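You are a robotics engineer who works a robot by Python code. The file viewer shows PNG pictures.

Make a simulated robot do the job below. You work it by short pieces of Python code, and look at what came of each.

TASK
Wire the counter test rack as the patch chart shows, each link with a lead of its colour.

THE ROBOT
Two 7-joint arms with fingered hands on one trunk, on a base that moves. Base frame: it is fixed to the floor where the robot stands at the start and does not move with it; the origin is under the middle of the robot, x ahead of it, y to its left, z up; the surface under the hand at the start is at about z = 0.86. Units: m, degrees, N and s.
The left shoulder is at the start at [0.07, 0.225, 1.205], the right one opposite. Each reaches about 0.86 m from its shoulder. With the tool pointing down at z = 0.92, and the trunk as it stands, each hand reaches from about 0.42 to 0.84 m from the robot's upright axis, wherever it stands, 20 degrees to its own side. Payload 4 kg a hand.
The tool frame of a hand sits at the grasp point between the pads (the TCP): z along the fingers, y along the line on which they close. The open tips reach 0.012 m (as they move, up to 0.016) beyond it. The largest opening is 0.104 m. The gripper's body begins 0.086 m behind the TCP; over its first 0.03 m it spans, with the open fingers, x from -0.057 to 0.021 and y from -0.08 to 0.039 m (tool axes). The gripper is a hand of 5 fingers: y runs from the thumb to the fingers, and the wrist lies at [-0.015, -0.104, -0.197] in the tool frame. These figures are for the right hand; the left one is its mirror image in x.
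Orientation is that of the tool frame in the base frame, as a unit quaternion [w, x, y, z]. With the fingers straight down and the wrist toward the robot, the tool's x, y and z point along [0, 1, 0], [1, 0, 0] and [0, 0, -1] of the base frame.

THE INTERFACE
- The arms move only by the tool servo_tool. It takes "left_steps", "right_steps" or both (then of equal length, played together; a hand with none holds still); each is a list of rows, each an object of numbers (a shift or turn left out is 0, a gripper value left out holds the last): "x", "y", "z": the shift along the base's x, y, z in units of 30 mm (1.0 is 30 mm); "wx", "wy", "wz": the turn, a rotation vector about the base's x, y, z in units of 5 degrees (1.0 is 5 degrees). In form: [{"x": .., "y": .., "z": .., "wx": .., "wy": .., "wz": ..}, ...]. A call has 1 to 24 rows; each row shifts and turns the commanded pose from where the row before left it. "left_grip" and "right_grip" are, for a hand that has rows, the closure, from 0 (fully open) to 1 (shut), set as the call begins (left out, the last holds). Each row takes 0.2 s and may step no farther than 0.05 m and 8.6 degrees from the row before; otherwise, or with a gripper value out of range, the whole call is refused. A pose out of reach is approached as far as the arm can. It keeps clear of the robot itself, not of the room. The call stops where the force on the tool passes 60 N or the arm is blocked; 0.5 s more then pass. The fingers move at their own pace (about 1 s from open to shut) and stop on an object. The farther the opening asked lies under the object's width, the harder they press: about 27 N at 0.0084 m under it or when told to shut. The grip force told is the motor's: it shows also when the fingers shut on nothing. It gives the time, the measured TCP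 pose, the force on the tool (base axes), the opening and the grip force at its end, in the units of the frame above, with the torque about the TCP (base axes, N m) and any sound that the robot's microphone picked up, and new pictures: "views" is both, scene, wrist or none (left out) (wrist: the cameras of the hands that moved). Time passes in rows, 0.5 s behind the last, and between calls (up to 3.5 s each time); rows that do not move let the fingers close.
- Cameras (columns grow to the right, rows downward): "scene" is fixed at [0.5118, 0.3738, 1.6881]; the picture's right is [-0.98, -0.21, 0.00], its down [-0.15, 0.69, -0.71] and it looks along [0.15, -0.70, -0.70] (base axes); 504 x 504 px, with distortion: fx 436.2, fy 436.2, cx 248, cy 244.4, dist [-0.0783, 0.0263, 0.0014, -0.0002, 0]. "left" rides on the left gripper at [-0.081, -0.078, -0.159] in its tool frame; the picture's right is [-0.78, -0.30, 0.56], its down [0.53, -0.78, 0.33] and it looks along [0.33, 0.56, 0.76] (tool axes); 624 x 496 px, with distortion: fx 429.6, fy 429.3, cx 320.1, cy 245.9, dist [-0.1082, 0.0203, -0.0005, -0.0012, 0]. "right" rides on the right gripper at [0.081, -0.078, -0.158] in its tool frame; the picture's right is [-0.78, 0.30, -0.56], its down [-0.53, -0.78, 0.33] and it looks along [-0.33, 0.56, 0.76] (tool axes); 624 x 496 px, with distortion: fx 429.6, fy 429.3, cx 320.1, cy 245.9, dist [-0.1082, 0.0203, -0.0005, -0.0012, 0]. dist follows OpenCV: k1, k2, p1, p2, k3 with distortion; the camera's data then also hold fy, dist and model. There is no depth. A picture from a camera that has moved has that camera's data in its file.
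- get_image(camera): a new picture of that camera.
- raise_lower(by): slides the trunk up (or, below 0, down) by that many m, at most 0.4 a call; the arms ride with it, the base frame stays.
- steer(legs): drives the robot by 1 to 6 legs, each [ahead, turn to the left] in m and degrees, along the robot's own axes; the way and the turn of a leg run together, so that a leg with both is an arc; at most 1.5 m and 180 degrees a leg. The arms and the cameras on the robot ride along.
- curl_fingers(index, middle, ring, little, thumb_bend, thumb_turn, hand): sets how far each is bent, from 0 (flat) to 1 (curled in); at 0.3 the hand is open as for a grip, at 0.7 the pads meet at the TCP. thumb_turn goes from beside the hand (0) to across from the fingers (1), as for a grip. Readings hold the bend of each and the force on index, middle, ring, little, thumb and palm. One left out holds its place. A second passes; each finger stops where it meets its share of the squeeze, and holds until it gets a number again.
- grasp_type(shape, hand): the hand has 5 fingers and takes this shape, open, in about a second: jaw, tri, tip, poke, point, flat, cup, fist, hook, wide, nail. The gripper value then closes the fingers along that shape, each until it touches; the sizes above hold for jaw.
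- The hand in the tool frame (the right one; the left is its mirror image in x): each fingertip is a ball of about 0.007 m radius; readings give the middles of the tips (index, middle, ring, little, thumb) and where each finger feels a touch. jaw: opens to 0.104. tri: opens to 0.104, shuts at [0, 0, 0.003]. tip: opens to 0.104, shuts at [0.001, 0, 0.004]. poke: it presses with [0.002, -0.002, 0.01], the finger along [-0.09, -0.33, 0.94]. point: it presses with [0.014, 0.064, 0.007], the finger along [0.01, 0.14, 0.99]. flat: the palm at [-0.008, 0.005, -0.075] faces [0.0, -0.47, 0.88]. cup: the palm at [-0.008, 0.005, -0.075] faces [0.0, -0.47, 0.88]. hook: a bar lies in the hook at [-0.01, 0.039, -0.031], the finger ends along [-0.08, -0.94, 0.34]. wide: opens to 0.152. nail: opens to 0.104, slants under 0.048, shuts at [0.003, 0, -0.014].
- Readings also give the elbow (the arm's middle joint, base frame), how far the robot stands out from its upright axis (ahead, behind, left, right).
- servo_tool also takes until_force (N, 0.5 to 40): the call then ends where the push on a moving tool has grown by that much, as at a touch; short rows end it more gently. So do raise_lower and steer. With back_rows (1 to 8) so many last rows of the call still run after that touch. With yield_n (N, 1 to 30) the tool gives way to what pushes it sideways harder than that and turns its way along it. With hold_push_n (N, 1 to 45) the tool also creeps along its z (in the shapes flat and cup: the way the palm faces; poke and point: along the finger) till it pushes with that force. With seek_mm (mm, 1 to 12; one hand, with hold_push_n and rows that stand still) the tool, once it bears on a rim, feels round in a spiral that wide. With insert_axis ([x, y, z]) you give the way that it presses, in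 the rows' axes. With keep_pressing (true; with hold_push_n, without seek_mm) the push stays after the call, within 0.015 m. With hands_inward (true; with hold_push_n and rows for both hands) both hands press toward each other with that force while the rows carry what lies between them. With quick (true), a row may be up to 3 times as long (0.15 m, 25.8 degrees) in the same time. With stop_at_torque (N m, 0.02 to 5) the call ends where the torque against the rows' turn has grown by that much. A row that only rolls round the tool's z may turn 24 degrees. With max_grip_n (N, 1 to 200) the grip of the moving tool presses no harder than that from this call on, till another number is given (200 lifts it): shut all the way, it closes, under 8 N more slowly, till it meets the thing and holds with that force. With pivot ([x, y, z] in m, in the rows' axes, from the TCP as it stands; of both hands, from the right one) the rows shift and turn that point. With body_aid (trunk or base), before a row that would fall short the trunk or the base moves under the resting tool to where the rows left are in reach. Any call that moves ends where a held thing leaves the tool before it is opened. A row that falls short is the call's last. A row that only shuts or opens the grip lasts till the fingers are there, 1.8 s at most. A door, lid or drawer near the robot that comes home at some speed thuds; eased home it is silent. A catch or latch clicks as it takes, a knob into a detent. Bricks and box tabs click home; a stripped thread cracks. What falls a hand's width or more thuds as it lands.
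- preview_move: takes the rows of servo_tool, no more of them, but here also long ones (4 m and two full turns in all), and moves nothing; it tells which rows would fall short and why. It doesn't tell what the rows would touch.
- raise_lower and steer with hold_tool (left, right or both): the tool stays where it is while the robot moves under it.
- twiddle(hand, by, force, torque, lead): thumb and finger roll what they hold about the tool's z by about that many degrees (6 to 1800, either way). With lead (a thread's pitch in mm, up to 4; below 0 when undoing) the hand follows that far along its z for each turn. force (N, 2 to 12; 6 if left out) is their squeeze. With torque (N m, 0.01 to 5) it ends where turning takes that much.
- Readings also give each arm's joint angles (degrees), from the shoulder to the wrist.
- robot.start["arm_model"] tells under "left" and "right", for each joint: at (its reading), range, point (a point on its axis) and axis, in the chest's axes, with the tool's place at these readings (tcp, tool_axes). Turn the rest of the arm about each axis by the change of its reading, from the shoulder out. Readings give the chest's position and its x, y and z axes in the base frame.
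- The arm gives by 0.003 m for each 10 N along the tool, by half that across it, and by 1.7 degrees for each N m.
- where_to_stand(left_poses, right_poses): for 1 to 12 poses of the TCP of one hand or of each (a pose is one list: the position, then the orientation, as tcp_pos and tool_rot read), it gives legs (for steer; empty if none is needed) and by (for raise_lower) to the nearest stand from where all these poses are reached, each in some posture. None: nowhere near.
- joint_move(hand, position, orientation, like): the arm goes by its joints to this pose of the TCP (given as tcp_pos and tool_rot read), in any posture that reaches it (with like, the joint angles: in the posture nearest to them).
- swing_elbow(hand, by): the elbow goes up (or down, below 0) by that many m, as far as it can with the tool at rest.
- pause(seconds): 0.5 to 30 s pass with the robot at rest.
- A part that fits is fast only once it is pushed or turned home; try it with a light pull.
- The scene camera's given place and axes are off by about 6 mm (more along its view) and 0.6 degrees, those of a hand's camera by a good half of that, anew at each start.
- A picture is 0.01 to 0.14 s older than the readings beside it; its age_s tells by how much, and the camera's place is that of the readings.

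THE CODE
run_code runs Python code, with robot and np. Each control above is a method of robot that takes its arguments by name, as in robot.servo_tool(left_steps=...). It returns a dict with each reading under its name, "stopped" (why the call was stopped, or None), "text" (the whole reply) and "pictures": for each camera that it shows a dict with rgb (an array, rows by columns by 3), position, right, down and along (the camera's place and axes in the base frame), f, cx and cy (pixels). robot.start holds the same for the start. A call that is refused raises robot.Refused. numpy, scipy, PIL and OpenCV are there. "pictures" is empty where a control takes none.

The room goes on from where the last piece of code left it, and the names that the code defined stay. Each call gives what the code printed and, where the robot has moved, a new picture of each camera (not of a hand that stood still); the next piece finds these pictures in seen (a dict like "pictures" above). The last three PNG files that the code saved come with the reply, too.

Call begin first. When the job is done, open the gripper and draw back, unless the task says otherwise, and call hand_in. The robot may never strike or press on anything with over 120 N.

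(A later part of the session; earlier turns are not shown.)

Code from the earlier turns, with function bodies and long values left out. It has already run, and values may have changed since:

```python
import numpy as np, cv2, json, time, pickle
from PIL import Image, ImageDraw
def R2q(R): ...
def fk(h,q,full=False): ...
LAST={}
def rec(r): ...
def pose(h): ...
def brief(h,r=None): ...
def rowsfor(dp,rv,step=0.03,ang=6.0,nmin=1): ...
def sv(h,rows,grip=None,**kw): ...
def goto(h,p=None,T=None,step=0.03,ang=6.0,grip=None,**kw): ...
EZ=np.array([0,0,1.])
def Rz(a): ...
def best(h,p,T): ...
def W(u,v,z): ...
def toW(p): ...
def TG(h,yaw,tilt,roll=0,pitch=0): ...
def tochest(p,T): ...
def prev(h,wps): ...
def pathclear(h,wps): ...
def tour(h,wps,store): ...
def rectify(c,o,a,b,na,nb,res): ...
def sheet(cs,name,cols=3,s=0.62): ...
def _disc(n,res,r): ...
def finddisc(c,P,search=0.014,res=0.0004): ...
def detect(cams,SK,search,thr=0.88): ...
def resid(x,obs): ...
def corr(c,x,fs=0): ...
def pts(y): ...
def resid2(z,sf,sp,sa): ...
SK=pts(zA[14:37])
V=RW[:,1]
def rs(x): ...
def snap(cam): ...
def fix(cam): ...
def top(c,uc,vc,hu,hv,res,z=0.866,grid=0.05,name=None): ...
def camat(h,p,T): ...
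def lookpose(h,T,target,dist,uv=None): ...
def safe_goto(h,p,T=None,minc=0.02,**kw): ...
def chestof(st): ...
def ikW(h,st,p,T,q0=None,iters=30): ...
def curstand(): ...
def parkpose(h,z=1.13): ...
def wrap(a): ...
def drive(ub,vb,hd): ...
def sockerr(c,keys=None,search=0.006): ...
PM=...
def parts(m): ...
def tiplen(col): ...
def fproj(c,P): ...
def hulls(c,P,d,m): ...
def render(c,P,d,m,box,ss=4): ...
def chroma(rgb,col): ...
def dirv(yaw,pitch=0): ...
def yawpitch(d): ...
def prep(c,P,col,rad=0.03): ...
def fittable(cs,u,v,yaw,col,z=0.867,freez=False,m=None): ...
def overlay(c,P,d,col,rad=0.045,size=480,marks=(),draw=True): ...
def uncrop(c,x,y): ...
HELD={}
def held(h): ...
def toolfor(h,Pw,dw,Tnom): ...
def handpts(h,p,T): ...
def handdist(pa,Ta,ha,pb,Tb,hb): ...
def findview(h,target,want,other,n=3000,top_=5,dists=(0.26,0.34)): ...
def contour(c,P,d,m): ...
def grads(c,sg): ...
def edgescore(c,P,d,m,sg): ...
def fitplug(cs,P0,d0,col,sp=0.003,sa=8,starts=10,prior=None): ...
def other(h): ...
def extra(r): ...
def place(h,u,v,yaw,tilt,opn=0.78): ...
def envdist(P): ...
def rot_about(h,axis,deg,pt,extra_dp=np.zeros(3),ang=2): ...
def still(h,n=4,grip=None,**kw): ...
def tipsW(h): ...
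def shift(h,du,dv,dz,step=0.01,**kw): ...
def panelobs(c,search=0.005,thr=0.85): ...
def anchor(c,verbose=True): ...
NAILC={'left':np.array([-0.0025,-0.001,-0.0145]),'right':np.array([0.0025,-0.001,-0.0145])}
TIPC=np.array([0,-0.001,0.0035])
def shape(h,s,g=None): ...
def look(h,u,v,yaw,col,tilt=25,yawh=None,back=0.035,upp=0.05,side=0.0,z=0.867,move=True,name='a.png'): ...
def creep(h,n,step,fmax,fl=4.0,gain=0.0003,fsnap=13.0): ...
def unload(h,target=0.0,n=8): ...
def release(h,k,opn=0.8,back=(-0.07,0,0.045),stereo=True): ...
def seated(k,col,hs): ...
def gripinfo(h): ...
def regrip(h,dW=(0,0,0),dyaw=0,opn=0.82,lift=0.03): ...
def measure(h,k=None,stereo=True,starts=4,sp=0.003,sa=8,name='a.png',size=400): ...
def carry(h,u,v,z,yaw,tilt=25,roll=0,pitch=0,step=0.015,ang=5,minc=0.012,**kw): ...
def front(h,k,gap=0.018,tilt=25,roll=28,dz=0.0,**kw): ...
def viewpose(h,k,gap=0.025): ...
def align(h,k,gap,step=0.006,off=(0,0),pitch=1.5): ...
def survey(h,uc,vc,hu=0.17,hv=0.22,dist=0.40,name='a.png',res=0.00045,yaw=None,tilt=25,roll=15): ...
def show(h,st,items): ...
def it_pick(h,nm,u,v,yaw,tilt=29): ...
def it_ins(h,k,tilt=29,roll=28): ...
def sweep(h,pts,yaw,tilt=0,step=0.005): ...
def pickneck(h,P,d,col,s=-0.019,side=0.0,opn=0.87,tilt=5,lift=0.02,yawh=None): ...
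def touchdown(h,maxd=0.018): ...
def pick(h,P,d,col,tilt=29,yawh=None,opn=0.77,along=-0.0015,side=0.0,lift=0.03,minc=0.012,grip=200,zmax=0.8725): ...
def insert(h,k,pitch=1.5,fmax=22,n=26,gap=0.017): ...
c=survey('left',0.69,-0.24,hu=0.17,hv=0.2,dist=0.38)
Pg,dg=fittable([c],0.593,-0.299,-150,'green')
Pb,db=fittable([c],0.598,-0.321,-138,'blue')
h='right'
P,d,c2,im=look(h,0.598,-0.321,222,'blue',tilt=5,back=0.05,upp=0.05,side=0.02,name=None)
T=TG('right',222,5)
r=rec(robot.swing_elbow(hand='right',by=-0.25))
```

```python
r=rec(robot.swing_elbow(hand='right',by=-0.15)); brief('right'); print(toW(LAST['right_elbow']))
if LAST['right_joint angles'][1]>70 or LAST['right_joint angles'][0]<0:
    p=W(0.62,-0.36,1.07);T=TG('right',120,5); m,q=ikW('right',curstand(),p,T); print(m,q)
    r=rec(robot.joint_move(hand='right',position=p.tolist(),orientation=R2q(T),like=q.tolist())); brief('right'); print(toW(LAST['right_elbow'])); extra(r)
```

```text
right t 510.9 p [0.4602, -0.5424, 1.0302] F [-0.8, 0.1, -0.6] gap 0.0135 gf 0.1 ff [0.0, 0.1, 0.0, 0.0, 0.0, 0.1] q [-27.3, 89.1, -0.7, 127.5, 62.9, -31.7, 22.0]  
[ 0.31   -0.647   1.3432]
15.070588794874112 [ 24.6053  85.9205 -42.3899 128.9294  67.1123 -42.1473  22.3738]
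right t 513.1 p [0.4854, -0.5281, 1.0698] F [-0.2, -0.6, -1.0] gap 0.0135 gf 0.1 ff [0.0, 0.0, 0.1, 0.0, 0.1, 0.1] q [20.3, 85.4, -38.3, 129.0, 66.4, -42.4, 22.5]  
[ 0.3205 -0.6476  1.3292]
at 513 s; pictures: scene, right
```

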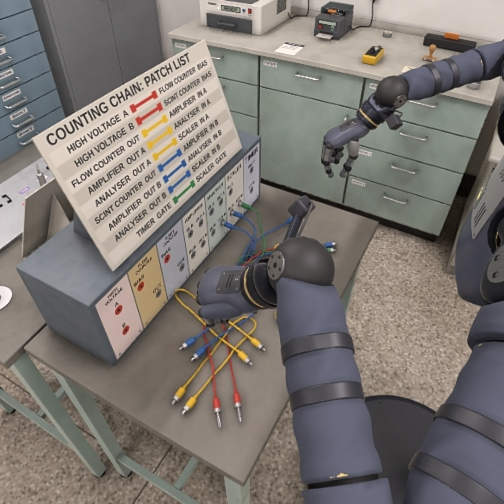

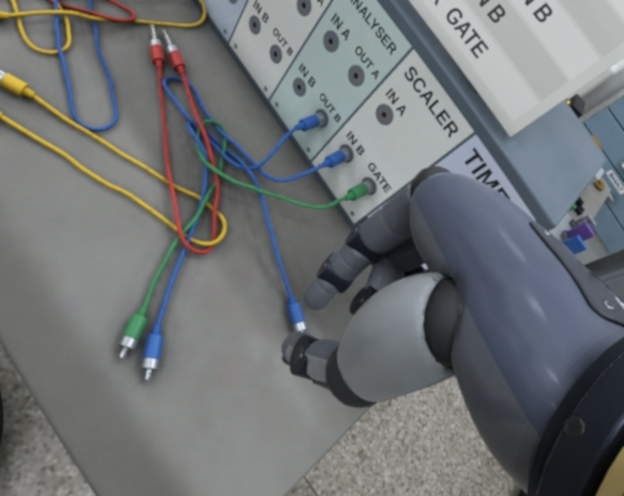

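```python
r=rec(robot.swing_elbow(hand='right',by=-0.15)); brief('right'); print(toW(LAST['right_elbow']))
safe_goto(h,W(0.63,-0.30,0.97),TG(h,170,5)); brief(h)
P,d,c2,im=look(h,0.5996,-0.319,227,'blue',tilt=5,yawh=215,back=0.05,upp=0.05,side=0.02,name=None); brief(h)
n_=dirv(yawpitch(d)[0]+90); N0=P-d*0.0195; Pg,dg=fittable([c2],0.596,-0.2974,-144,'green'); t_=((N0-Pg)@d)/(dg@d); print('green cable offset',(Pg+dg*t_-N0)@n_)
sheet([im,top(c2,0.61,-0.31,0.06,0.06,0.0003,z=0.867,grid=0.02)],'a.png',2,1)
```

```text
right t 514.8 p [0.4855, -0.5284, 1.0697] F [-0.5, 0.3, 0.1] gap 0.0135 gf 0.0 ff [0.1, 0.1, 0.1, 0.0, 0.1, 0.1] q [-6.3, 58.6, 3.6, 129.1, 63.3, -69.0, 7.6]  
[ 0.291  -0.6025  1.1867]
right t 517.2 p [0.5121, -0.4743, 0.9698] F [0.3, -0.7, 0.0] gap 0.0135 gf 0.0 ff [0.1, 0.0, 0.0, 0.0, 0.0, 0.0] q [16.1, 47.4, -24.5, 104.0, 81.0, -76.3, -49.7]  
plug [ 0.6003 -0.3166  0.867 ] [-133.3    0. ]
right t 519.5 p [0.529, -0.4868, 0.9219] F [-0.2, 0.0, 0.4] gap 0.0135 gf 0.1 ff [0.0, 0.0, 0.0, 0.0, 0.0, 0.1] q [34.2, 36.3, -39.9, 77.1, 83.5, -98.2, -96.0]  
green cable offset -0.016143232686852485
at 520 s; pictures: scene, right, a.png
```

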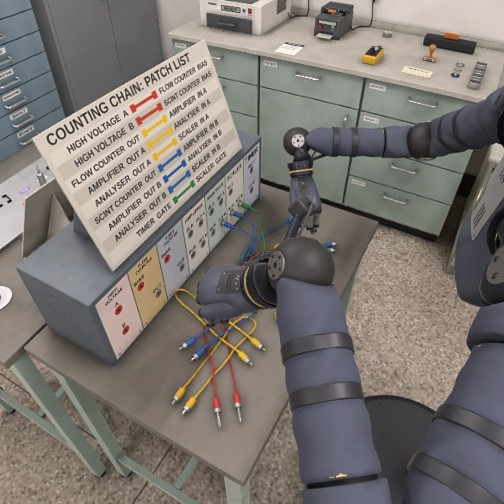

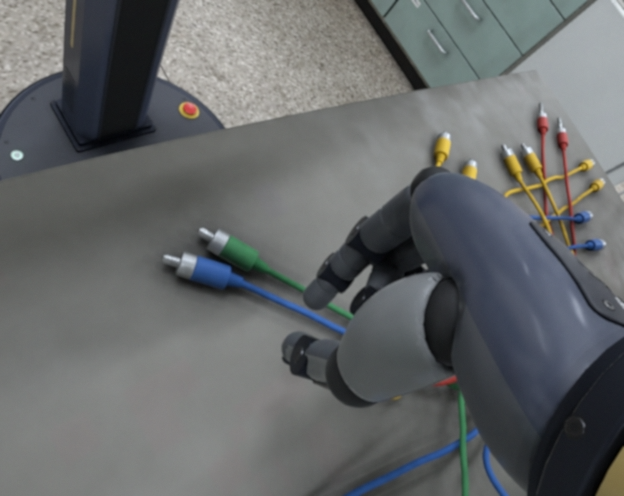

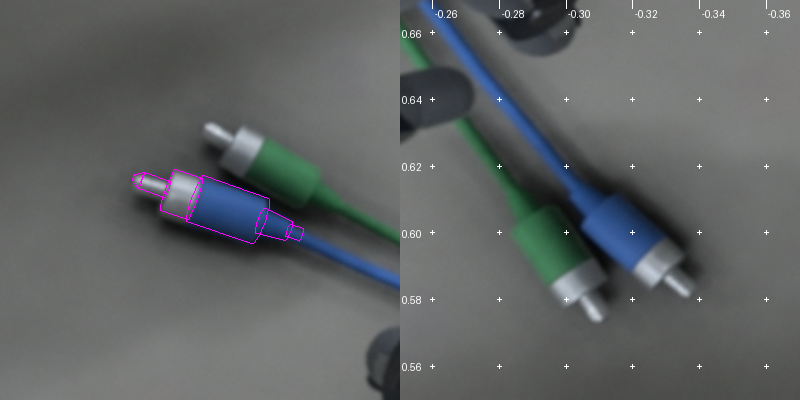

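```python
def pickneck(h,P,d,col,s=-0.019,side=0.0,opn=0.87,tilt=5,yawh=None):
    yaw=yawpitch(d)[0] if yawh is None else yawh
    T=TG(h,yaw,tilt,1.5); pg=P+d*s+dirv(yaw+90)*side-T@TIPC
    sv(h,[{}],opn); print('gap',LAST[h+'_finger_gap'],LAST[h+'_fingertips'][0],LAST[h+'_fingertips'][4])
    safe_goto(h,pg+EZ*0.025,T,minc=0.012,step=0.02); sv(h,[{}])
    goto(h,pg+EZ*0.011,T,step=0.005); sv(h,[{}])
    ok=touchdown(h);r=LAST
    tw=tipsW(h); print(ok,'tips z',tw[:,2],r[h+'_finger forces'],r.get(h+'_touch'))
    return ok and tw[:,2].mean()<0.872,overlay(snap(h),P,d,col,0.05,400)
def drag(h,path,lift=0.012,grip=8,opn=0.8,up=0.06):
    """close, lift, follow (du,dv,dyaw) legs, set down, let go"""
    r=sv(h,[{}]*4,1.0,max_grip_n=grip); r=shift(h,0,0,lift,0.003); brief(h)
    for du,dv,dy in path:
        if r['stopped']: break
        p,T=pose(h); r=safe_goto(h,p+W(du,dv,0),Rz(dy)@T,step=0.008,ang=4,minc=0.012); brief(h)
    im=np.array(snap(h)['rgb'])
    if not r['stopped']: r=sv(h,rowsfor(-EZ*(lift+0.004),np.zeros(3),0.002)[:24],until_force=2.5)
    sv(h,[{}],opn); shift(h,0,0,up); sv(h,[{}])
    return im
ok,im=pickneck(h,P,d,'blue',s=0.015,side=0.001,opn=0.82,yawh=220)
if ok: drag(h,[(0.05,-0.04,0)])
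c=snap(h)
sheet([im,top(c,0.63,-0.33,0.08,0.08,0.0004,z=0.867,grid=0.02)],'a.png',2,1)
```

```text
gap 0.0184 [0.0013, 0.0155, 0.0044] [-0.0004, -0.0173, 0.0031]
True tips z [0.8691 0.8698] [1.0, 0.0, 0.1, 0.1, 0.0, 0.0] [[0.0025, 0.0165, 0.0116], None, None, None, None]
right t 529.4 p [0.4649, -0.4877, 0.8832] F [-0.1, -0.6, 0.0] gap 0.0112 gf 8.0 ff [7.0, 0.0, 0.0, 0.0, 7.0, 0.0] q [24.7, 41.8, -40.8, 86.7, 81.3, -94.0, -98.7]  
right t 531.7 p [0.5006, -0.5418, 0.8846] F [0.0, 0.4, 0.0] gap 0.0102 gf 8.2 ff [7.1, 0.0, 0.1, 0.1, 6.9, 0.0] q [32.1, 39.8, -40.8, 72.0, 81.5, -97.8, -108.5]
at 537 s; pictures: scene, right, a.png
```

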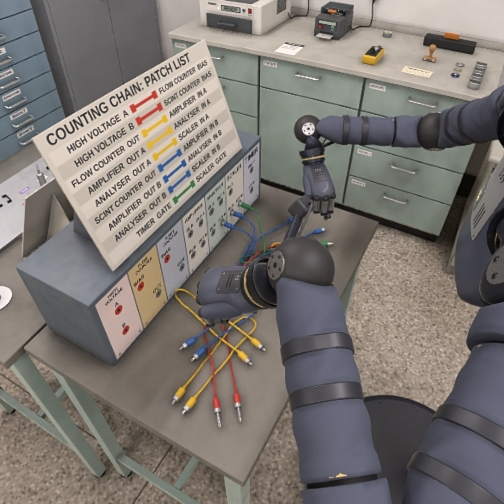

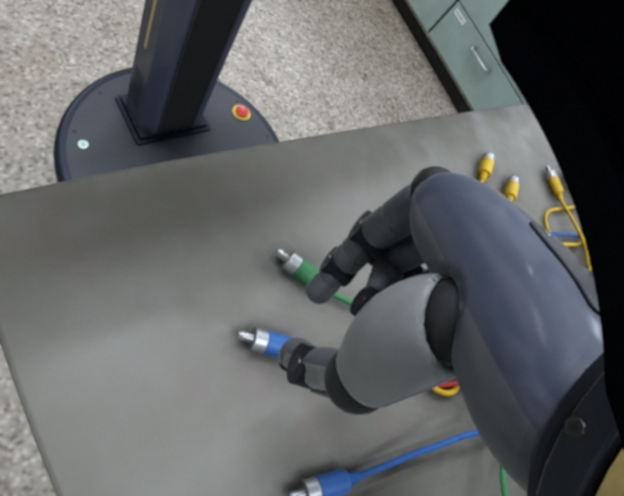

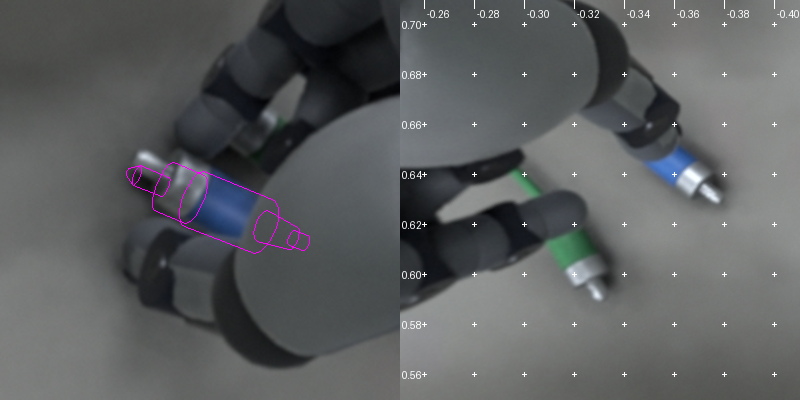

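```python
safe_goto(h,W(0.62,-0.31,0.95),TG(h,200,15)); shape(h,'nail',0.8)
P,d,c,im=look(h,0.612,-0.318,212,'green',tilt=27,yawh=203,back=0.03,name=None); brief(h)
Pb,db=fittable([c],0.645,-0.357,-128,'blue'); print(toW(Pb),(Pb-P)@dirv(295),(Pb-P)@dirv(205))
ok=pick(h,P,d,'green',tilt=28,yawh=207,opn=0.8,side=-0.001)
```

```text
plug [ 0.6164 -0.2858  0.867 ] [-103.9    0. ]
right t 542.9 p [0.5144, -0.4835, 0.9038] F [0.2, 0.5, 0.6] gap 0.0216 gf 0.0 ff [0.0, 0.0, 0.0, 0.0, 0.0, 0.0] q [39.3, 28.8, -43.7, 59.9, 83.0, -105.5, -81.9]  
[ 0.6438 -0.359   0.867 ] 0.07786183912745265 0.006137708421923636
touch True tips z [0.871  0.8719] ff [0.0, 0.0, 0.1, 0.1, 0.5, 0.0] Fz 0.88
right t 552.9 p [0.4984, -0.4549, 0.8864] F [-0.7, -0.3, -0.2] gap 0.0002 gf 26.6 ff [0.0, 0.0, 0.1, 0.1, 0.0, 0.0] q [36.9, 26.9, -45.6, 63.1, 80.8, -105.0, -80.3]  
no two-sided touch [None, None, None, None, [0.0019, -0.0311, -0.0095]]
fit [71, 71] moved [-1.1  2.8  0. ] yaw/pitch [-161.8   -4.7] loc [  3.6   2.  -13. ]
at 553 s; pictures: scene, right, a.png
```

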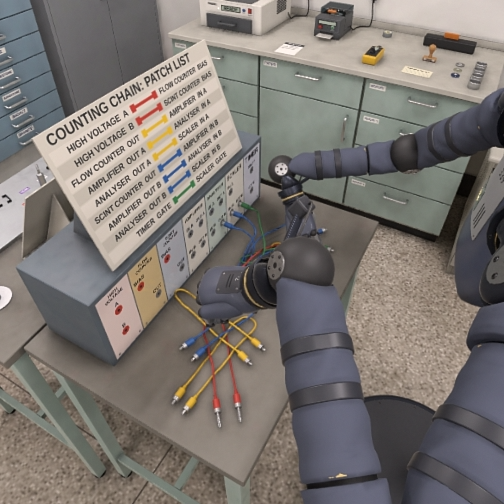

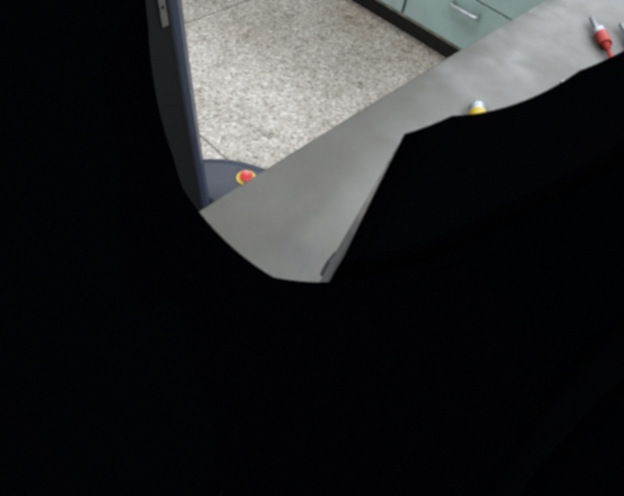

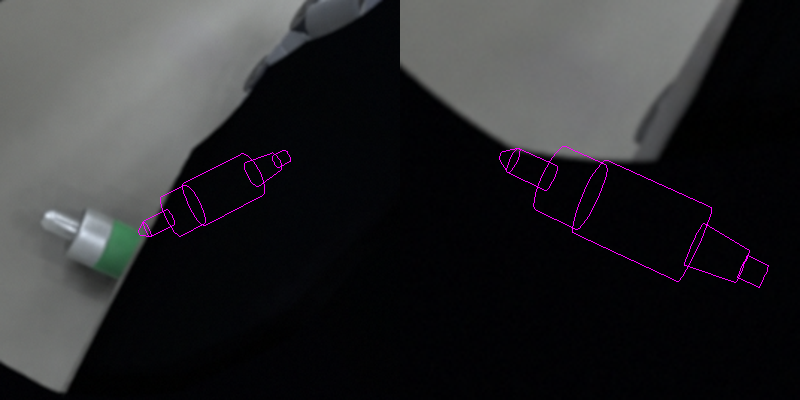

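```python
HELD.pop(h,None)
sv(h,[{}],0.8); shift(h,0,0,0.03)
safe_goto(h,W(0.62,-0.33,0.96),TG(h,150,10)); sv(h,[{}]); brief(h); c=snap(h)
top(c,0.63,-0.31,0.1,0.12,0.0004,z=0.867,grid=0.02,name='a.png');
def selfclear(h,q):
    p,T,pts_,_=fk(h,q,True); s=1 if h=='right' else -1
    cp=p+T@np.array([s*0.085,-0.085,-0.168]); a,b=pts_[3],pts_[5]; t=np.clip((cp-a)@(b-a)/((b-a)@(b-a)),0,1); return np.linalg.norm(cp-a-t*(b-a))
for q in ([36.9, 26.9, -45.6, 63.1, 80.8, -105.0, -80.3],[32.1, 39.8, -40.8, 72.0, 81.5, -97.8, -108.5],[34.2, 36.3, -39.9, 77.1, 83.5, -98.2, -96.0],[44.4, 33.4, -74.9, 80.2, 100.8, -77.3, -58.6]): print(selfclear(h,q))
```

```text
right t 560.2 p [0.4929, -0.5024, 0.9623] F [0.0, 0.3, -0.2] gap 0.0201 gf 0.1 ff [0.1, 0.0, 0.1, 0.1, 0.0, 0.0] q [9.3, 57.8, -25.1, 106.8, 84.1, -60.6, -34.1]  
0.012477670141601761
0.045962529340915596
0.028621987926138823
0.06930947151243622
at 560 s; pictures: scene, right, a.png
```

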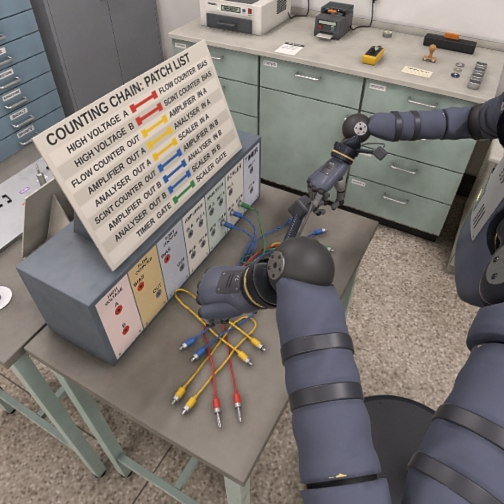

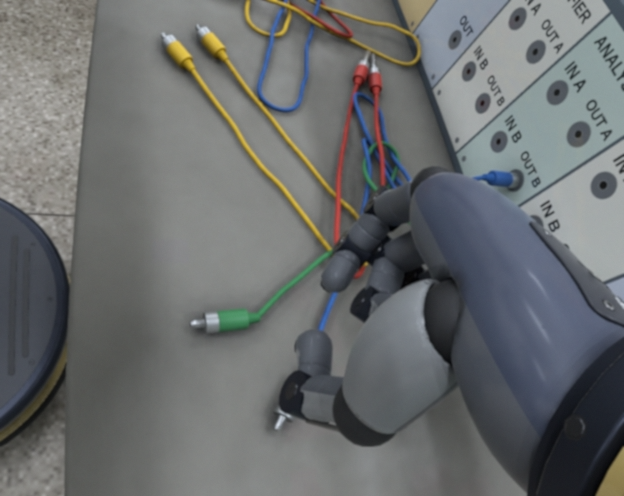

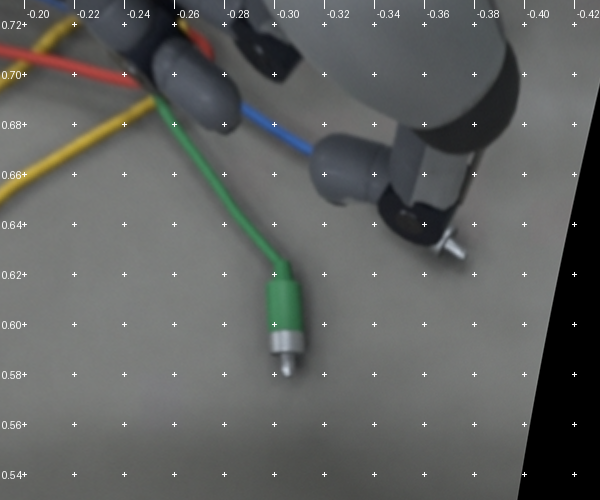

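```python
lib23=r'''
def selfclear(h,q):
    p,T,pts_,_=fk(h,q,True); s=1 if h=='right' else -1
    cp=p+T@np.array([s*0.085,-0.085,-0.168]); a,b=pts_[3],pts_[5]; t=np.clip((cp-a)@(b-a)/((b-a)@(b-a)),0,1); return np.linalg.norm(cp-a-t*(b-a))
def fitq(c,P,d,col):
    m=PM['r' if col=='red' else 's'];b,o=prep(c,P,col);r=render(c,P,d,m,b); return float((r*o).sum()/max(r.sum(),1))
def look(h,u,v,yaw,col,tilt=29,yawh=None,back=0.035,upp=0.05,side=0.0,z=0.867,move=True,name='a.png',tol=0.009):
    yawh=yaw if yawh is None else yawh
    T=TG(h,yawh,tilt);pc=NAILC[h] if LAST[h+'_shape']=='nail' else TIPC
    if move:
        safe_goto(h,W(u,v,z+upp)-dirv(yawh)*back+dirv(yawh+90)*side-T@pc,T,minc=0.012); sv(h,[{}])
    c=snap(h);P,d=fittable([c],u,v,yaw,col,z=z);P,d=fittable([c],*toW(P)[:2],yawpitch(d)[0],col,z=z);q=fitq(c,P,d,col)
    print('plug',toW(P),np.round(yawpitch(d)[0],1),'cover %.2f'%q,'selfclear %.3f'%selfclear(h,LAST[h+'_joint angles']))
    im=overlay(c,P,d,col,0.06,400)
    bad=np.linalg.norm(P-W(u,v,z))>tol or abs(wrap(yawpitch(d)[0]-yaw))>20 or q<0.75
    if name or bad: Image.fromarray(im).save('a.png')
    if bad: raise RuntimeError('fit does not match the guess')
    return P,d,c,im
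def pickneck(h,P,d,col,s=-0.019,side=0.0,opn=0.87,tilt=5,yawh=None):
    yaw=yawpitch(d)[0] if yawh is None else yawh
    T=TG(h,yaw,tilt,1.5); pg=P+d*s+dirv(yaw+90)*side-T@TIPC
    sv(h,[{}],opn); print('gap',LAST[h+'_finger_gap'])
    safe_goto(h,pg+EZ*0.025,T,minc=0.012,step=0.02); sv(h,[{}])
    goto(h,pg+EZ*0.011,T,step=0.005); sv(h,[{}])
    ok=touchdown(h);r=LAST
    tw=tipsW(h); print(ok,'tips z',tw[:,2],r[h+'_finger forces'],r.get(h+'_touch'))
    return ok and tw[:,2].mean()<0.872,overlay(snap(h),P,d,col,0.05,400)
def drag(h,path,lift=0.012,grip=8,opn=0.8,up=0.06):
    r=sv(h,[{}]*4,1.0,max_grip_n=grip); r=shift(h,0,0,lift,0.003); brief(h)
    for du,dv,dy in path:
        if r['stopped']: break
        p,T=pose(h); r=safe_goto(h,p+W(du,dv,0),Rz(dy)@T,step=0.008,ang=4,minc=0.012); brief(h)
    im=np.array(snap(h)['rgb'])
    if not r['stopped']: r=sv(h,rowsfor(-EZ*(lift+0.004),np.zeros(3),0.002)[:24],until_force=2.5)
    sv(h,[{}],opn); shift(h,0,0,up); sv(h,[{}])
    return im
def insert(h,k,pitch=1.5,fmax=22,n=26,gap=0.017):
    align(h,k,gap,pitch=pitch); ims=measure(h,k,name=None)
    H=HELD[h]; e=toW(H['Pw']+H['dw']*tiplen(H['col'])-SK[k])
    sheet(ims,'b.png',2,0.7)
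    if np.hypot(e[1],e[2])>0.003: print('still off'); return False
    align(h,k,0.002,pitch=pitch)
    return creep(h,n,0.001,fmax)
def toview(h,k,via=True):
    pv,Tv=viewpose(h,k);s=1 if h=='left' else -1;dd=handdist(pv,Tv,h,*pose(other(h)),other(h));print('view',toW(pv),'hands apart %.3f'%dd)
    if dd<0.05: raise RuntimeError('hands too near')
    if via: safe_goto(h,pv+W(-0.03,s*0.08,0.08),Tv)
    safe_goto(h,pv,Tv); sv(h,[{}])
'''
open('lib23.py','w').write(lib23); exec(lib23)
P,d,c,im=look(h,0.608,-0.304,182,'green',yawh=175,name=None); brief(h)
ok=pick(h,P,d,'green',opn=0.79)
```

```text
plug [ 0.6053 -0.3049  0.867 ] -174.6 cover 0.92 selfclear 0.054
right t 562.2 p [0.5168, -0.4821, 0.9011] F [0.0, -0.3, -0.6] gap 0.0201 gf 0.1 ff [0.1, 0.0, 0.0, 0.0, 0.0, 0.1] q [32.0, 36.7, -39.1, 67.6, 92.4, -89.8, -61.4]  
touch True tips z [0.8683 0.8696] ff [2.9, 0.0, 0.0, 0.0, 0.1, 0.0] Fz 2.21
right t 571.6 p [0.4823, -0.4685, 0.8843] F [-0.1, -0.5, -0.2] gap 0.0083 gf 11.4 ff [11.1, 0.0, 0.1, 0.0, 10.5, 0.0] q [30.2, 36.2, -42.2, 70.8, 89.5, -92.9, -66.4]  
contacts below tip centres mm [1.5 1. ] gap 0.0083 N 11.1
fit [148, 146] moved [ 3.2 -0.7 -0.2] yaw/pitch [-174.9   -2.1] loc [  1.  -2. -14.]
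at 572 s; pictures: scene, right, a.png
```

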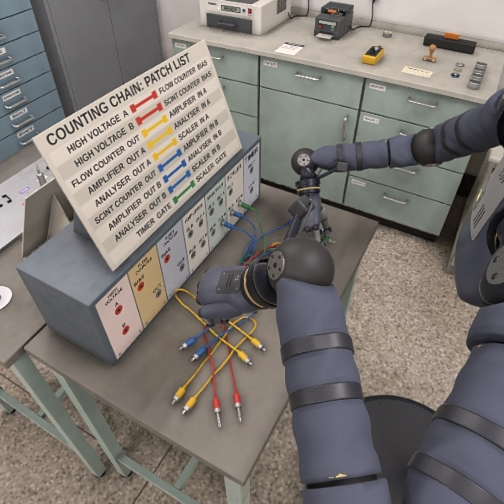

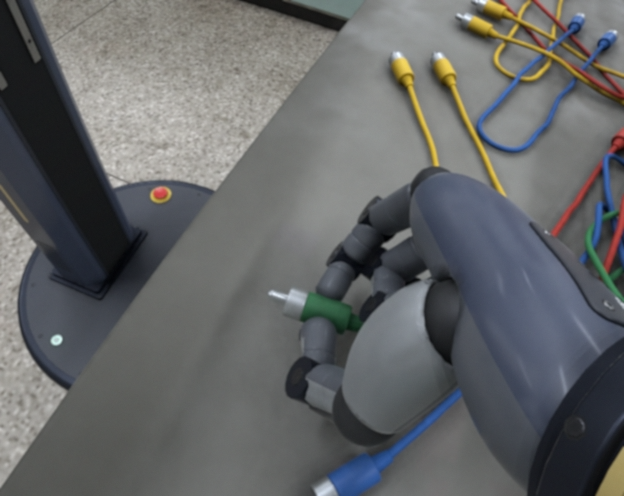

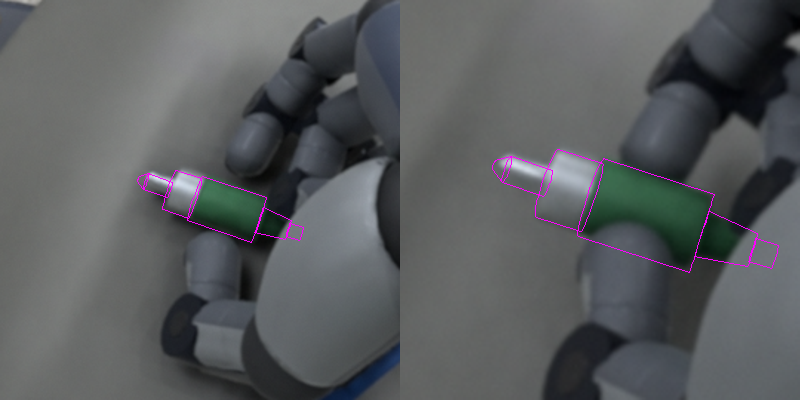

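```python
k='TGATE'
carry(h,0.64,-0.32,0.95,150,29,0)
carry(h,0.69,-0.34,0.97,80,29,10)
carry(h,0.75,-0.366,0.96,0,29,28); brief(h)
carry(h,0.79,-0.366,0.93,0,29,28)
front(h,k,tilt=29)
toview('left',k)
_=measure(h,k)
```

```text
right t 581.5 p [0.6134, -0.5719, 0.9465] F [-0.3, -0.2, -0.5] gap 0.008 gf 11.9 ff [10.6, 0.0, 0.0, 0.0, 10.2, 0.0] q [9.7, 19.8, -8.1, 103.3, 3.9, -88.1, 119.6]  
clear when home [0.052  0.0253 0.0476] q [19.8, 17.1, -10.7, 83.8, 2.8, -78.6, 118.7] F [ 0.3461 -0.1012  1.1   ] gap 0.008
view [ 0.7325 -0.2159  0.9721] hands apart 0.104
right anch 4 med 0.04 shift [ 0.8 -0.8 -0.1]
left anch 12 med 0.05 shift [-0.5  0.1 -0.3]
fit [340, 340] moved [0.1 1.5 0.2] yaw/pitch [-2.2  8.6] loc [  0.8  -3.5 -13.5] TIP-socket [-17.2  -3.1   3. ]
at 588 s; pictures: scene, right, left, a.png
```

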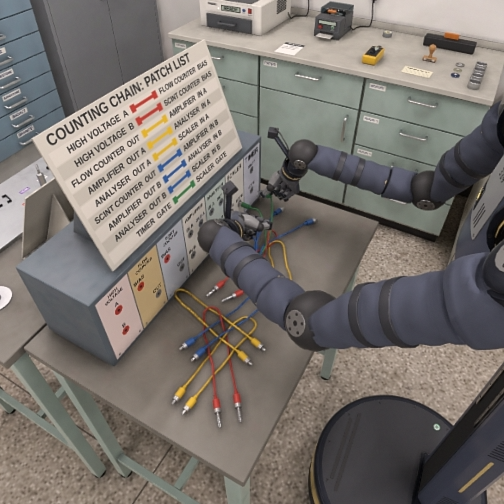

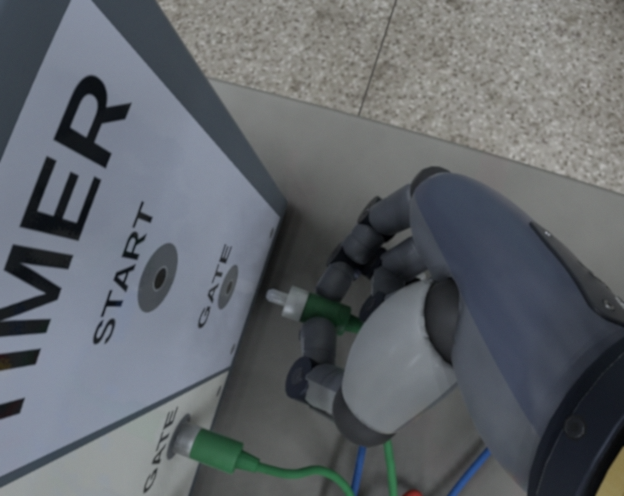

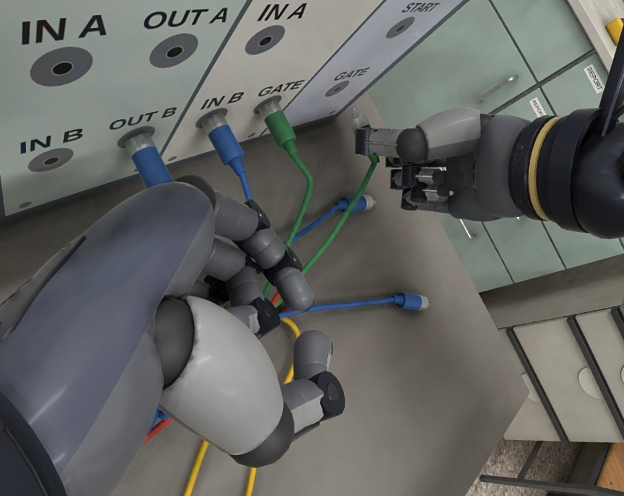

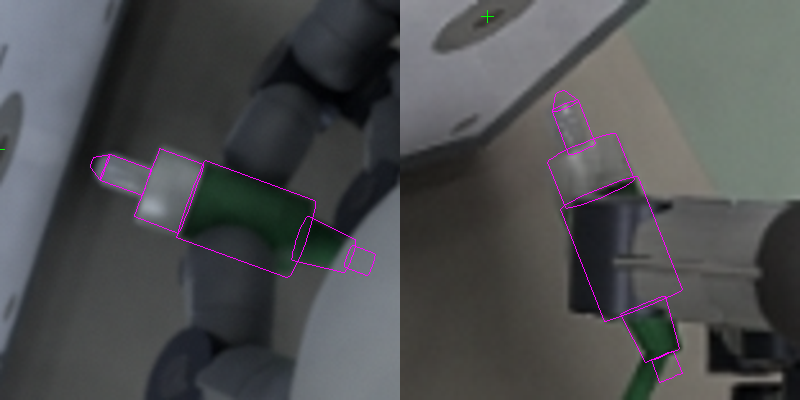

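```python
s=insert(h,k,pitch=2.0); gripinfo(h)
if s: release(h,k)
```

```text
clear when home [0.0527 0.0195 0.0307]
right anch 6 med 0.12 shift [-0.3  1.1  0.3]
left anch 12 med 0.05 shift [-0.5  0.2 -0.3]
fit [309, 309] moved [ 0.2 -2.8 -0.5] yaw/pitch [0.1 1.9] loc [  1.4  -0.8 -14.2] TIP-socket [-17.6   1.5   0.2]
clear when home [0.0533 0.0195 0.0286]
1.0:[-0.2 0.1 -0.3|10] 2.0:[-0.4 0.5 -0.5|10] 3.0:[-0.1 0.5 -0.6|10] 4.0:[-0.7 0.3 -0.0|10] 5.0:[-2.2 1.4 0.3|22] 6.0:[-3.1 1.5 0.4|23] 7.0:[-3.7 1.3 -0.1|24] 8.0:[-4.5 0.6 0.4|24] 9.0:[-5.4 1.3 0.5|24] 10.0:[-6.1 1.0 0.4|24] 11.0:[-6.9 0.7 0.3|24] 12.0:[-8.5 0.8 -0.2|24] 13.0:[-9.3 0.6 -0.7|24] 14.0:[-11.6 0.8 0.4|25] 15.0:[-13.7 0.9 0.2|25] 16.0:[-14.0 0.6 0.2|25] 17.0:[-15.1 0.6 0.4|25] 18.0:[-17.0 0.1 0.2|26] 19.0:[-17.3 -0.9 -0.1|27] 20.0:[-17.9 -0.4 1.0|27] 21.0:[-19.6 -0.7 0.7|26] 22.0:[-19.9 -0.5 0.1|26] 23.0:[-21.0 -0.8 0.1|27] 24.0:[-21.5 -0.0 1.3|26] 25.0:[-23.1 0.2 0.2|26] travel [13.   1.1 -0.4]
contacts below tip centres mm [3.2 2.2] gap 0.0067 N 26.7
at 614 s; pictures: scene, right, left, b.png
```

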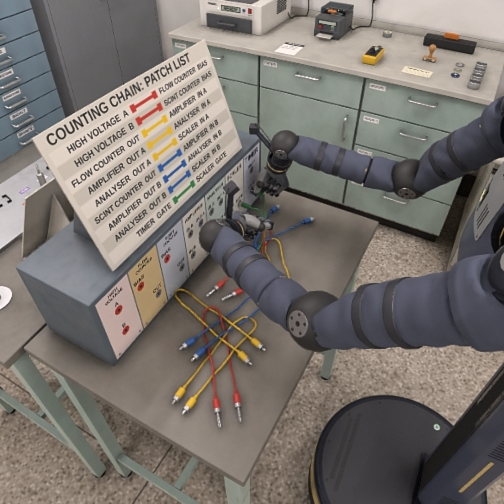

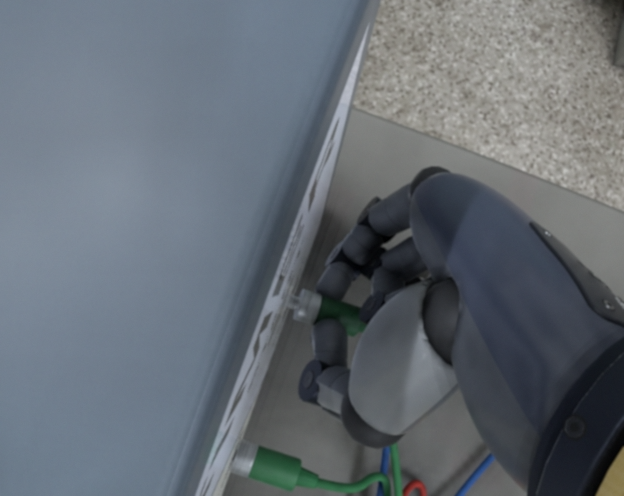

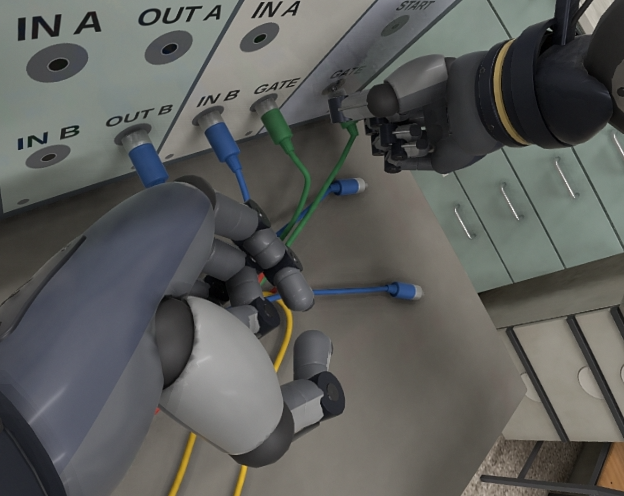

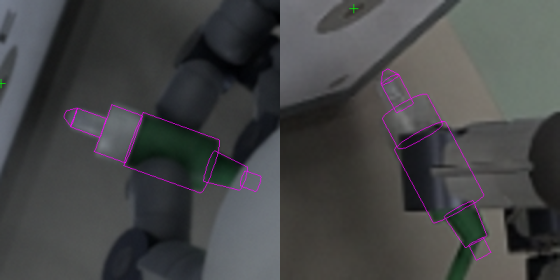

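```python
print(toW(LAST[h+'_force']),toW(LAST[h+'_torque']),LAST[h+'_touch'],LAST[h+'_fingertips'])
H=HELD[h]; H['P']=H['P']-H['d']*0.004
ims=measure(h,k,size=450,starts=8,name=None)
cs=H['cs']; sheet(ims+[overlay(c_,H['Pw'],H['dw'],'green',0.035,450,draw=False) for c_ in cs],'a.png',2,1)
```

```text
[-24.0408  -0.1941   0.4   ] [ 0.0652 -0.2416 -0.19  ] [[0.0021, 0.006, -0.012], None, None, None, [-0.0003, -0.007, -0.0131]] [[0.0037, 0.0099, -0.0148], [-0.0079, -0.0032, -0.0581], [-0.0252, -0.004, -0.064], [-0.0367, -0.0062, -0.0696], [-0.0021, -0.0124, -0.0162]]
right no anchors
left anch 8 med 0.04 shift [ 0.1 -0.4  0.9]
fit [218, 217] moved [ 0.3 -0.6 -1.7] yaw/pitch [-0.4  2.4] loc [ -2.6   0.7 -14.5] TIP-socket [ 6.7 -0.2 -2.7]
at 615 s; pictures: a.png
```

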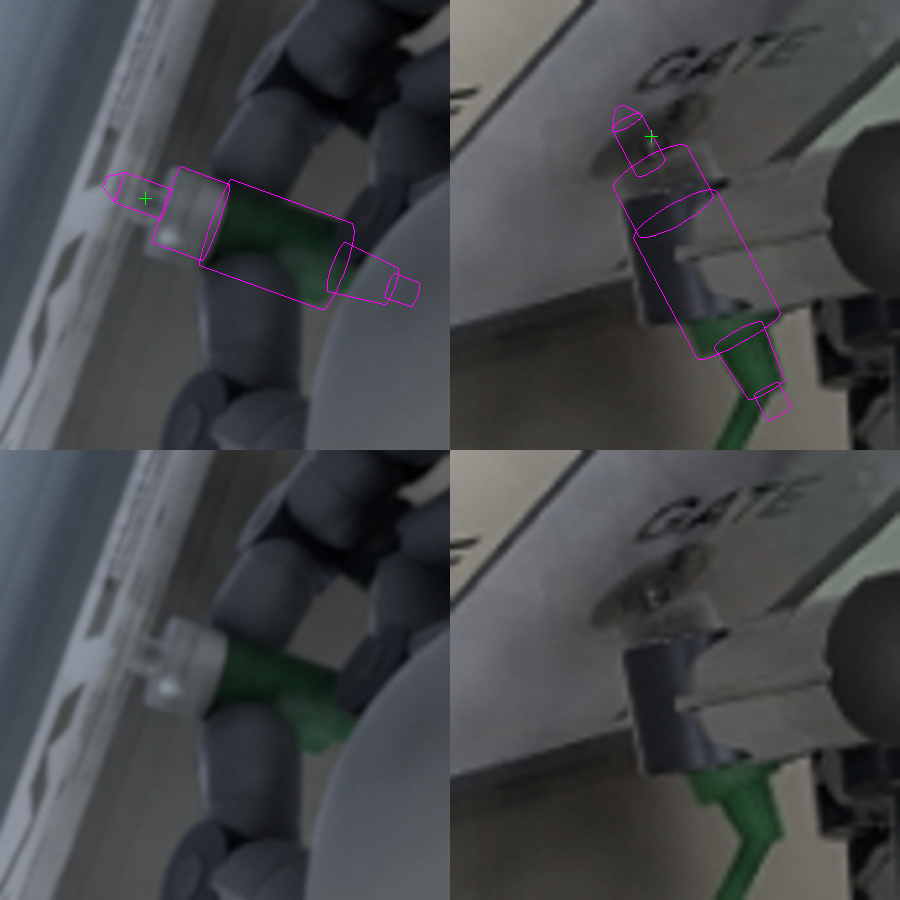

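```python
def rock(h,k,axis,deg):
    r=rot_about(h,axis,deg,SK[k],ang=1); sn='snap' in r['text']
    r=sv(h,[{}]*4); sn=sn or 'snap' in r['text']
    print('rock',np.round(toW(axis)),deg,np.round(toW(r[h+'_mean force']),1),np.round(toW(r[h+'_torque']),2),'SNAP' if sn else '')
    if sn: HELD[h]['snap']=True
    return sn
for ax,dg in [(V,2),(V,2),(EZ,2),(EZ,-4),(EZ,2),(V,2)]:
    if rock(h,k,ax,dg): break
cl=snap('left'); cr=snap('right'); P,d=held(h)
sheet([overlay(cr,P,d,'green',0.035,450,draw=False),overlay(cl,P,d,'green',0.035,450,draw=False)],'a.png',2,1)
```

```text
rock [0. 1. 0.] 2 [-22.   -0.7   0.2] [ 0.03 -0.26 -0.17] 
rock [0. 1. 0.] 2 [-16.2  -1.1   1.1] [ 0.02 -0.15 -0.17] SNAP
at 618 s; pictures: scene, right, a.png
```

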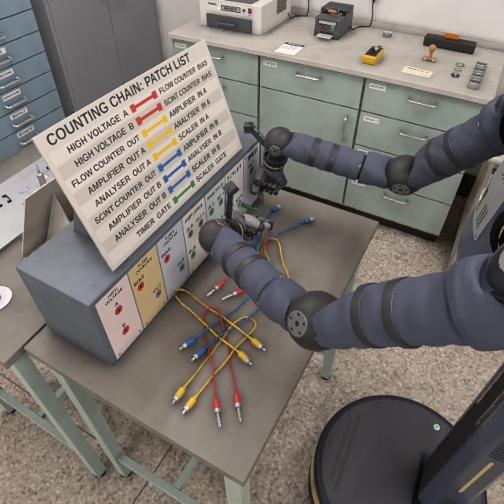

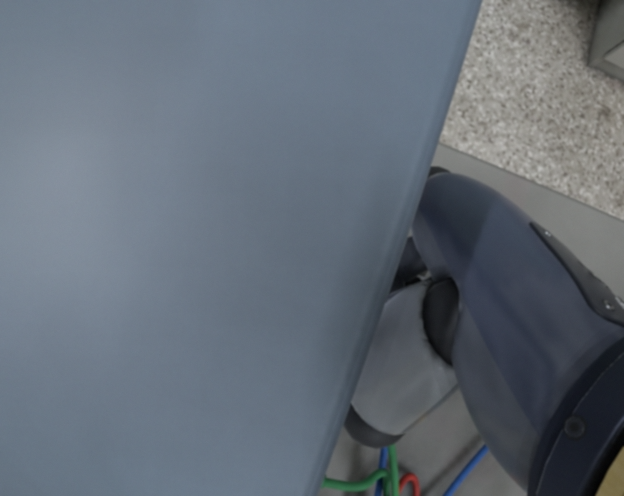

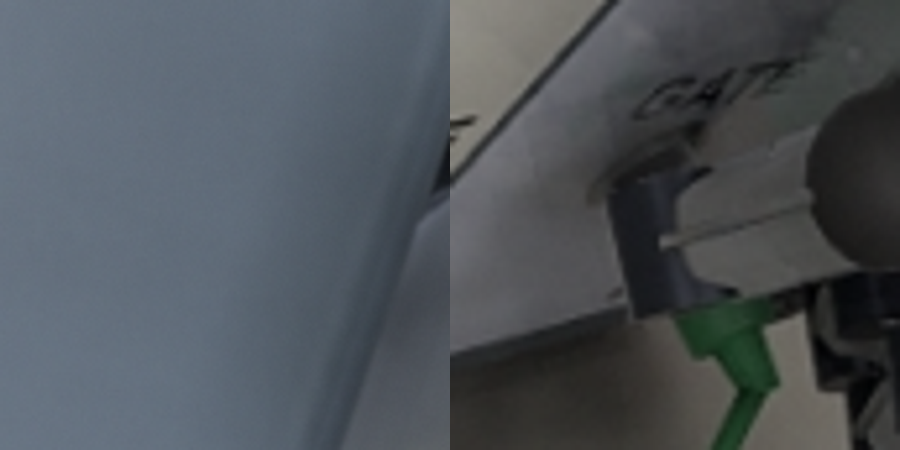

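```python
creep(h,2,0.001,19,fsnap=17)
release(h,k)
im0=np.array(Image.open('a.png')); Image.fromarray(im0).save('b.png')
shift('right',-0.02,0,0.04)
safe_goto('right',W(0.70,-0.46,1.08),TG('right',50,25))
shift('left',-0.02,0.02,0.05)
c=survey('left',0.70,-0.16,hu=0.17,hv=0.25,dist=0.42,res=0.0005,yaw=-100,tilt=20,roll=10)
```

```text
1.0:[-17.7 -0.3 0.7|26] travel [ 0.  -0.1  0.1]
force now [0.5 0.2 0.6]
force now [ 2.7 -0.8 -0.4]
force now [ 0.4  0.4 -0.7]
right anch 5 med 0.03 shift [0.2 0.3 0.8]
left anch 12 med 0.04 shift [-0.1 -0.2 -0.9]
TGATE body centre - socket [-18.8  -0.6  -1.8] [-2.   1.3] [289, 289, 289]
cam [ 0.5988 -0.0553  1.2611]
at 641 s; pictures: scene, right, left, b.png, a.png
```

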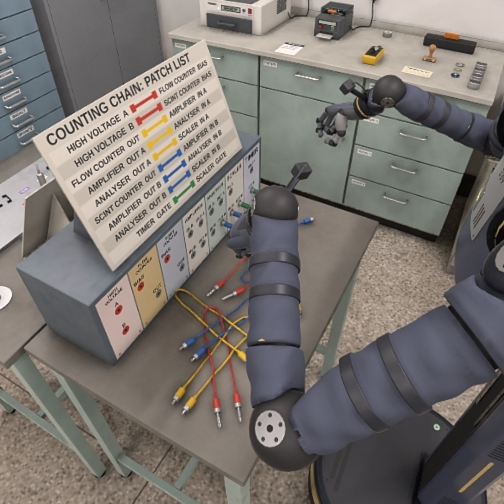

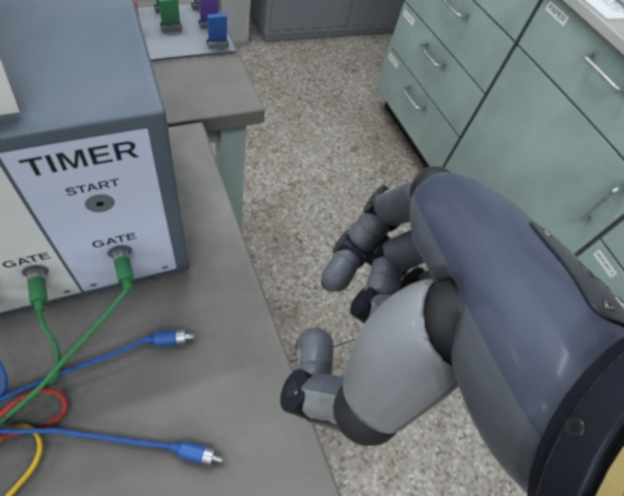

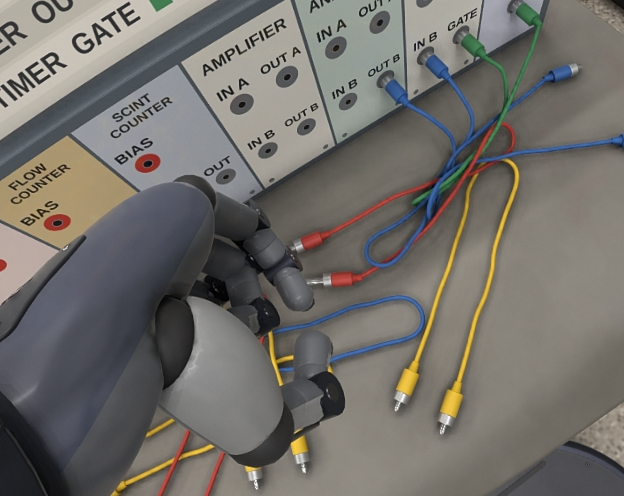

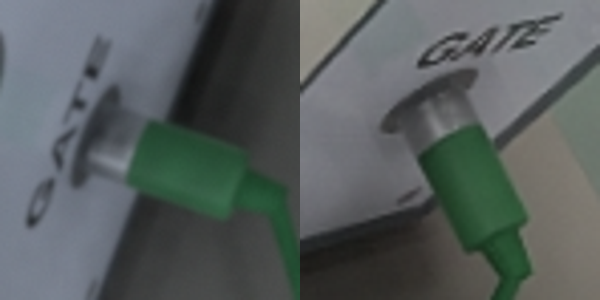

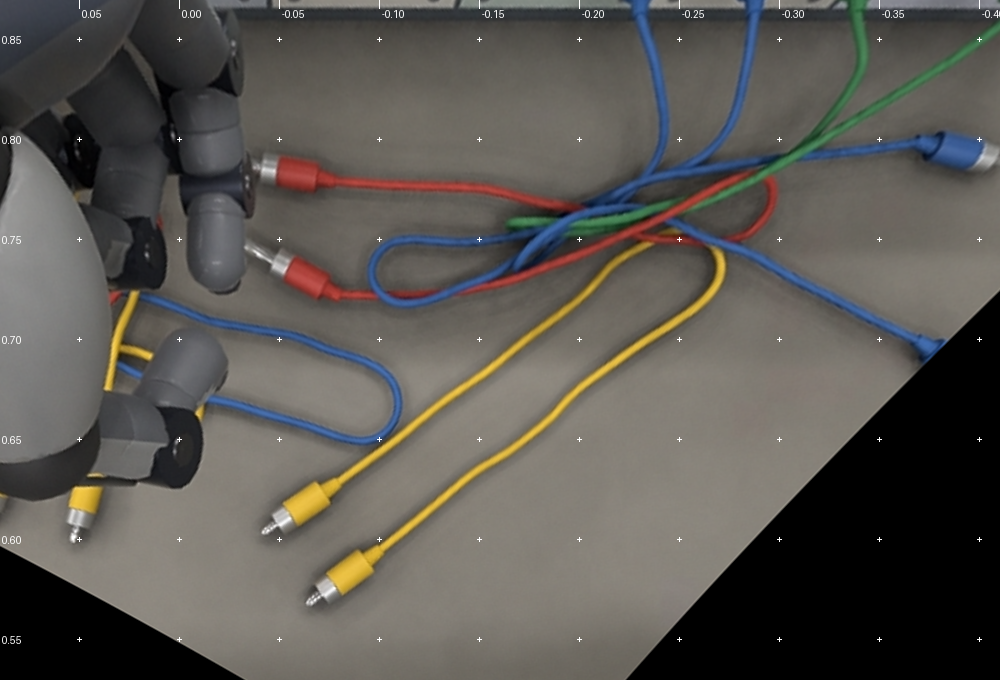

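```python
c1=survey('left',0.76,-0.22,hu=0.05,hv=0.14,dist=0.24,res=0.00025,yaw=-95,tilt=25,roll=10,name=None)
c2=survey('left',0.76,-0.22,hu=0.05,hv=0.14,dist=0.25,res=0.00025,yaw=-90,tilt=15,roll=-20,name=None)
a=top(c1,0.765,-0.22,0.05,0.14,0.00025,z=0.872,grid=0.02); b=top(c2,0.765,-0.22,0.05,0.14,0.00025,z=0.872,grid=0.02)
sheet([a,b],'a.png',1,1)
```

```text
cam [ 0.6968 -0.1502  1.0861]
cam [ 0.5784 -0.1876  1.039 ]
at 646 s; pictures: scene, left, a.png
```

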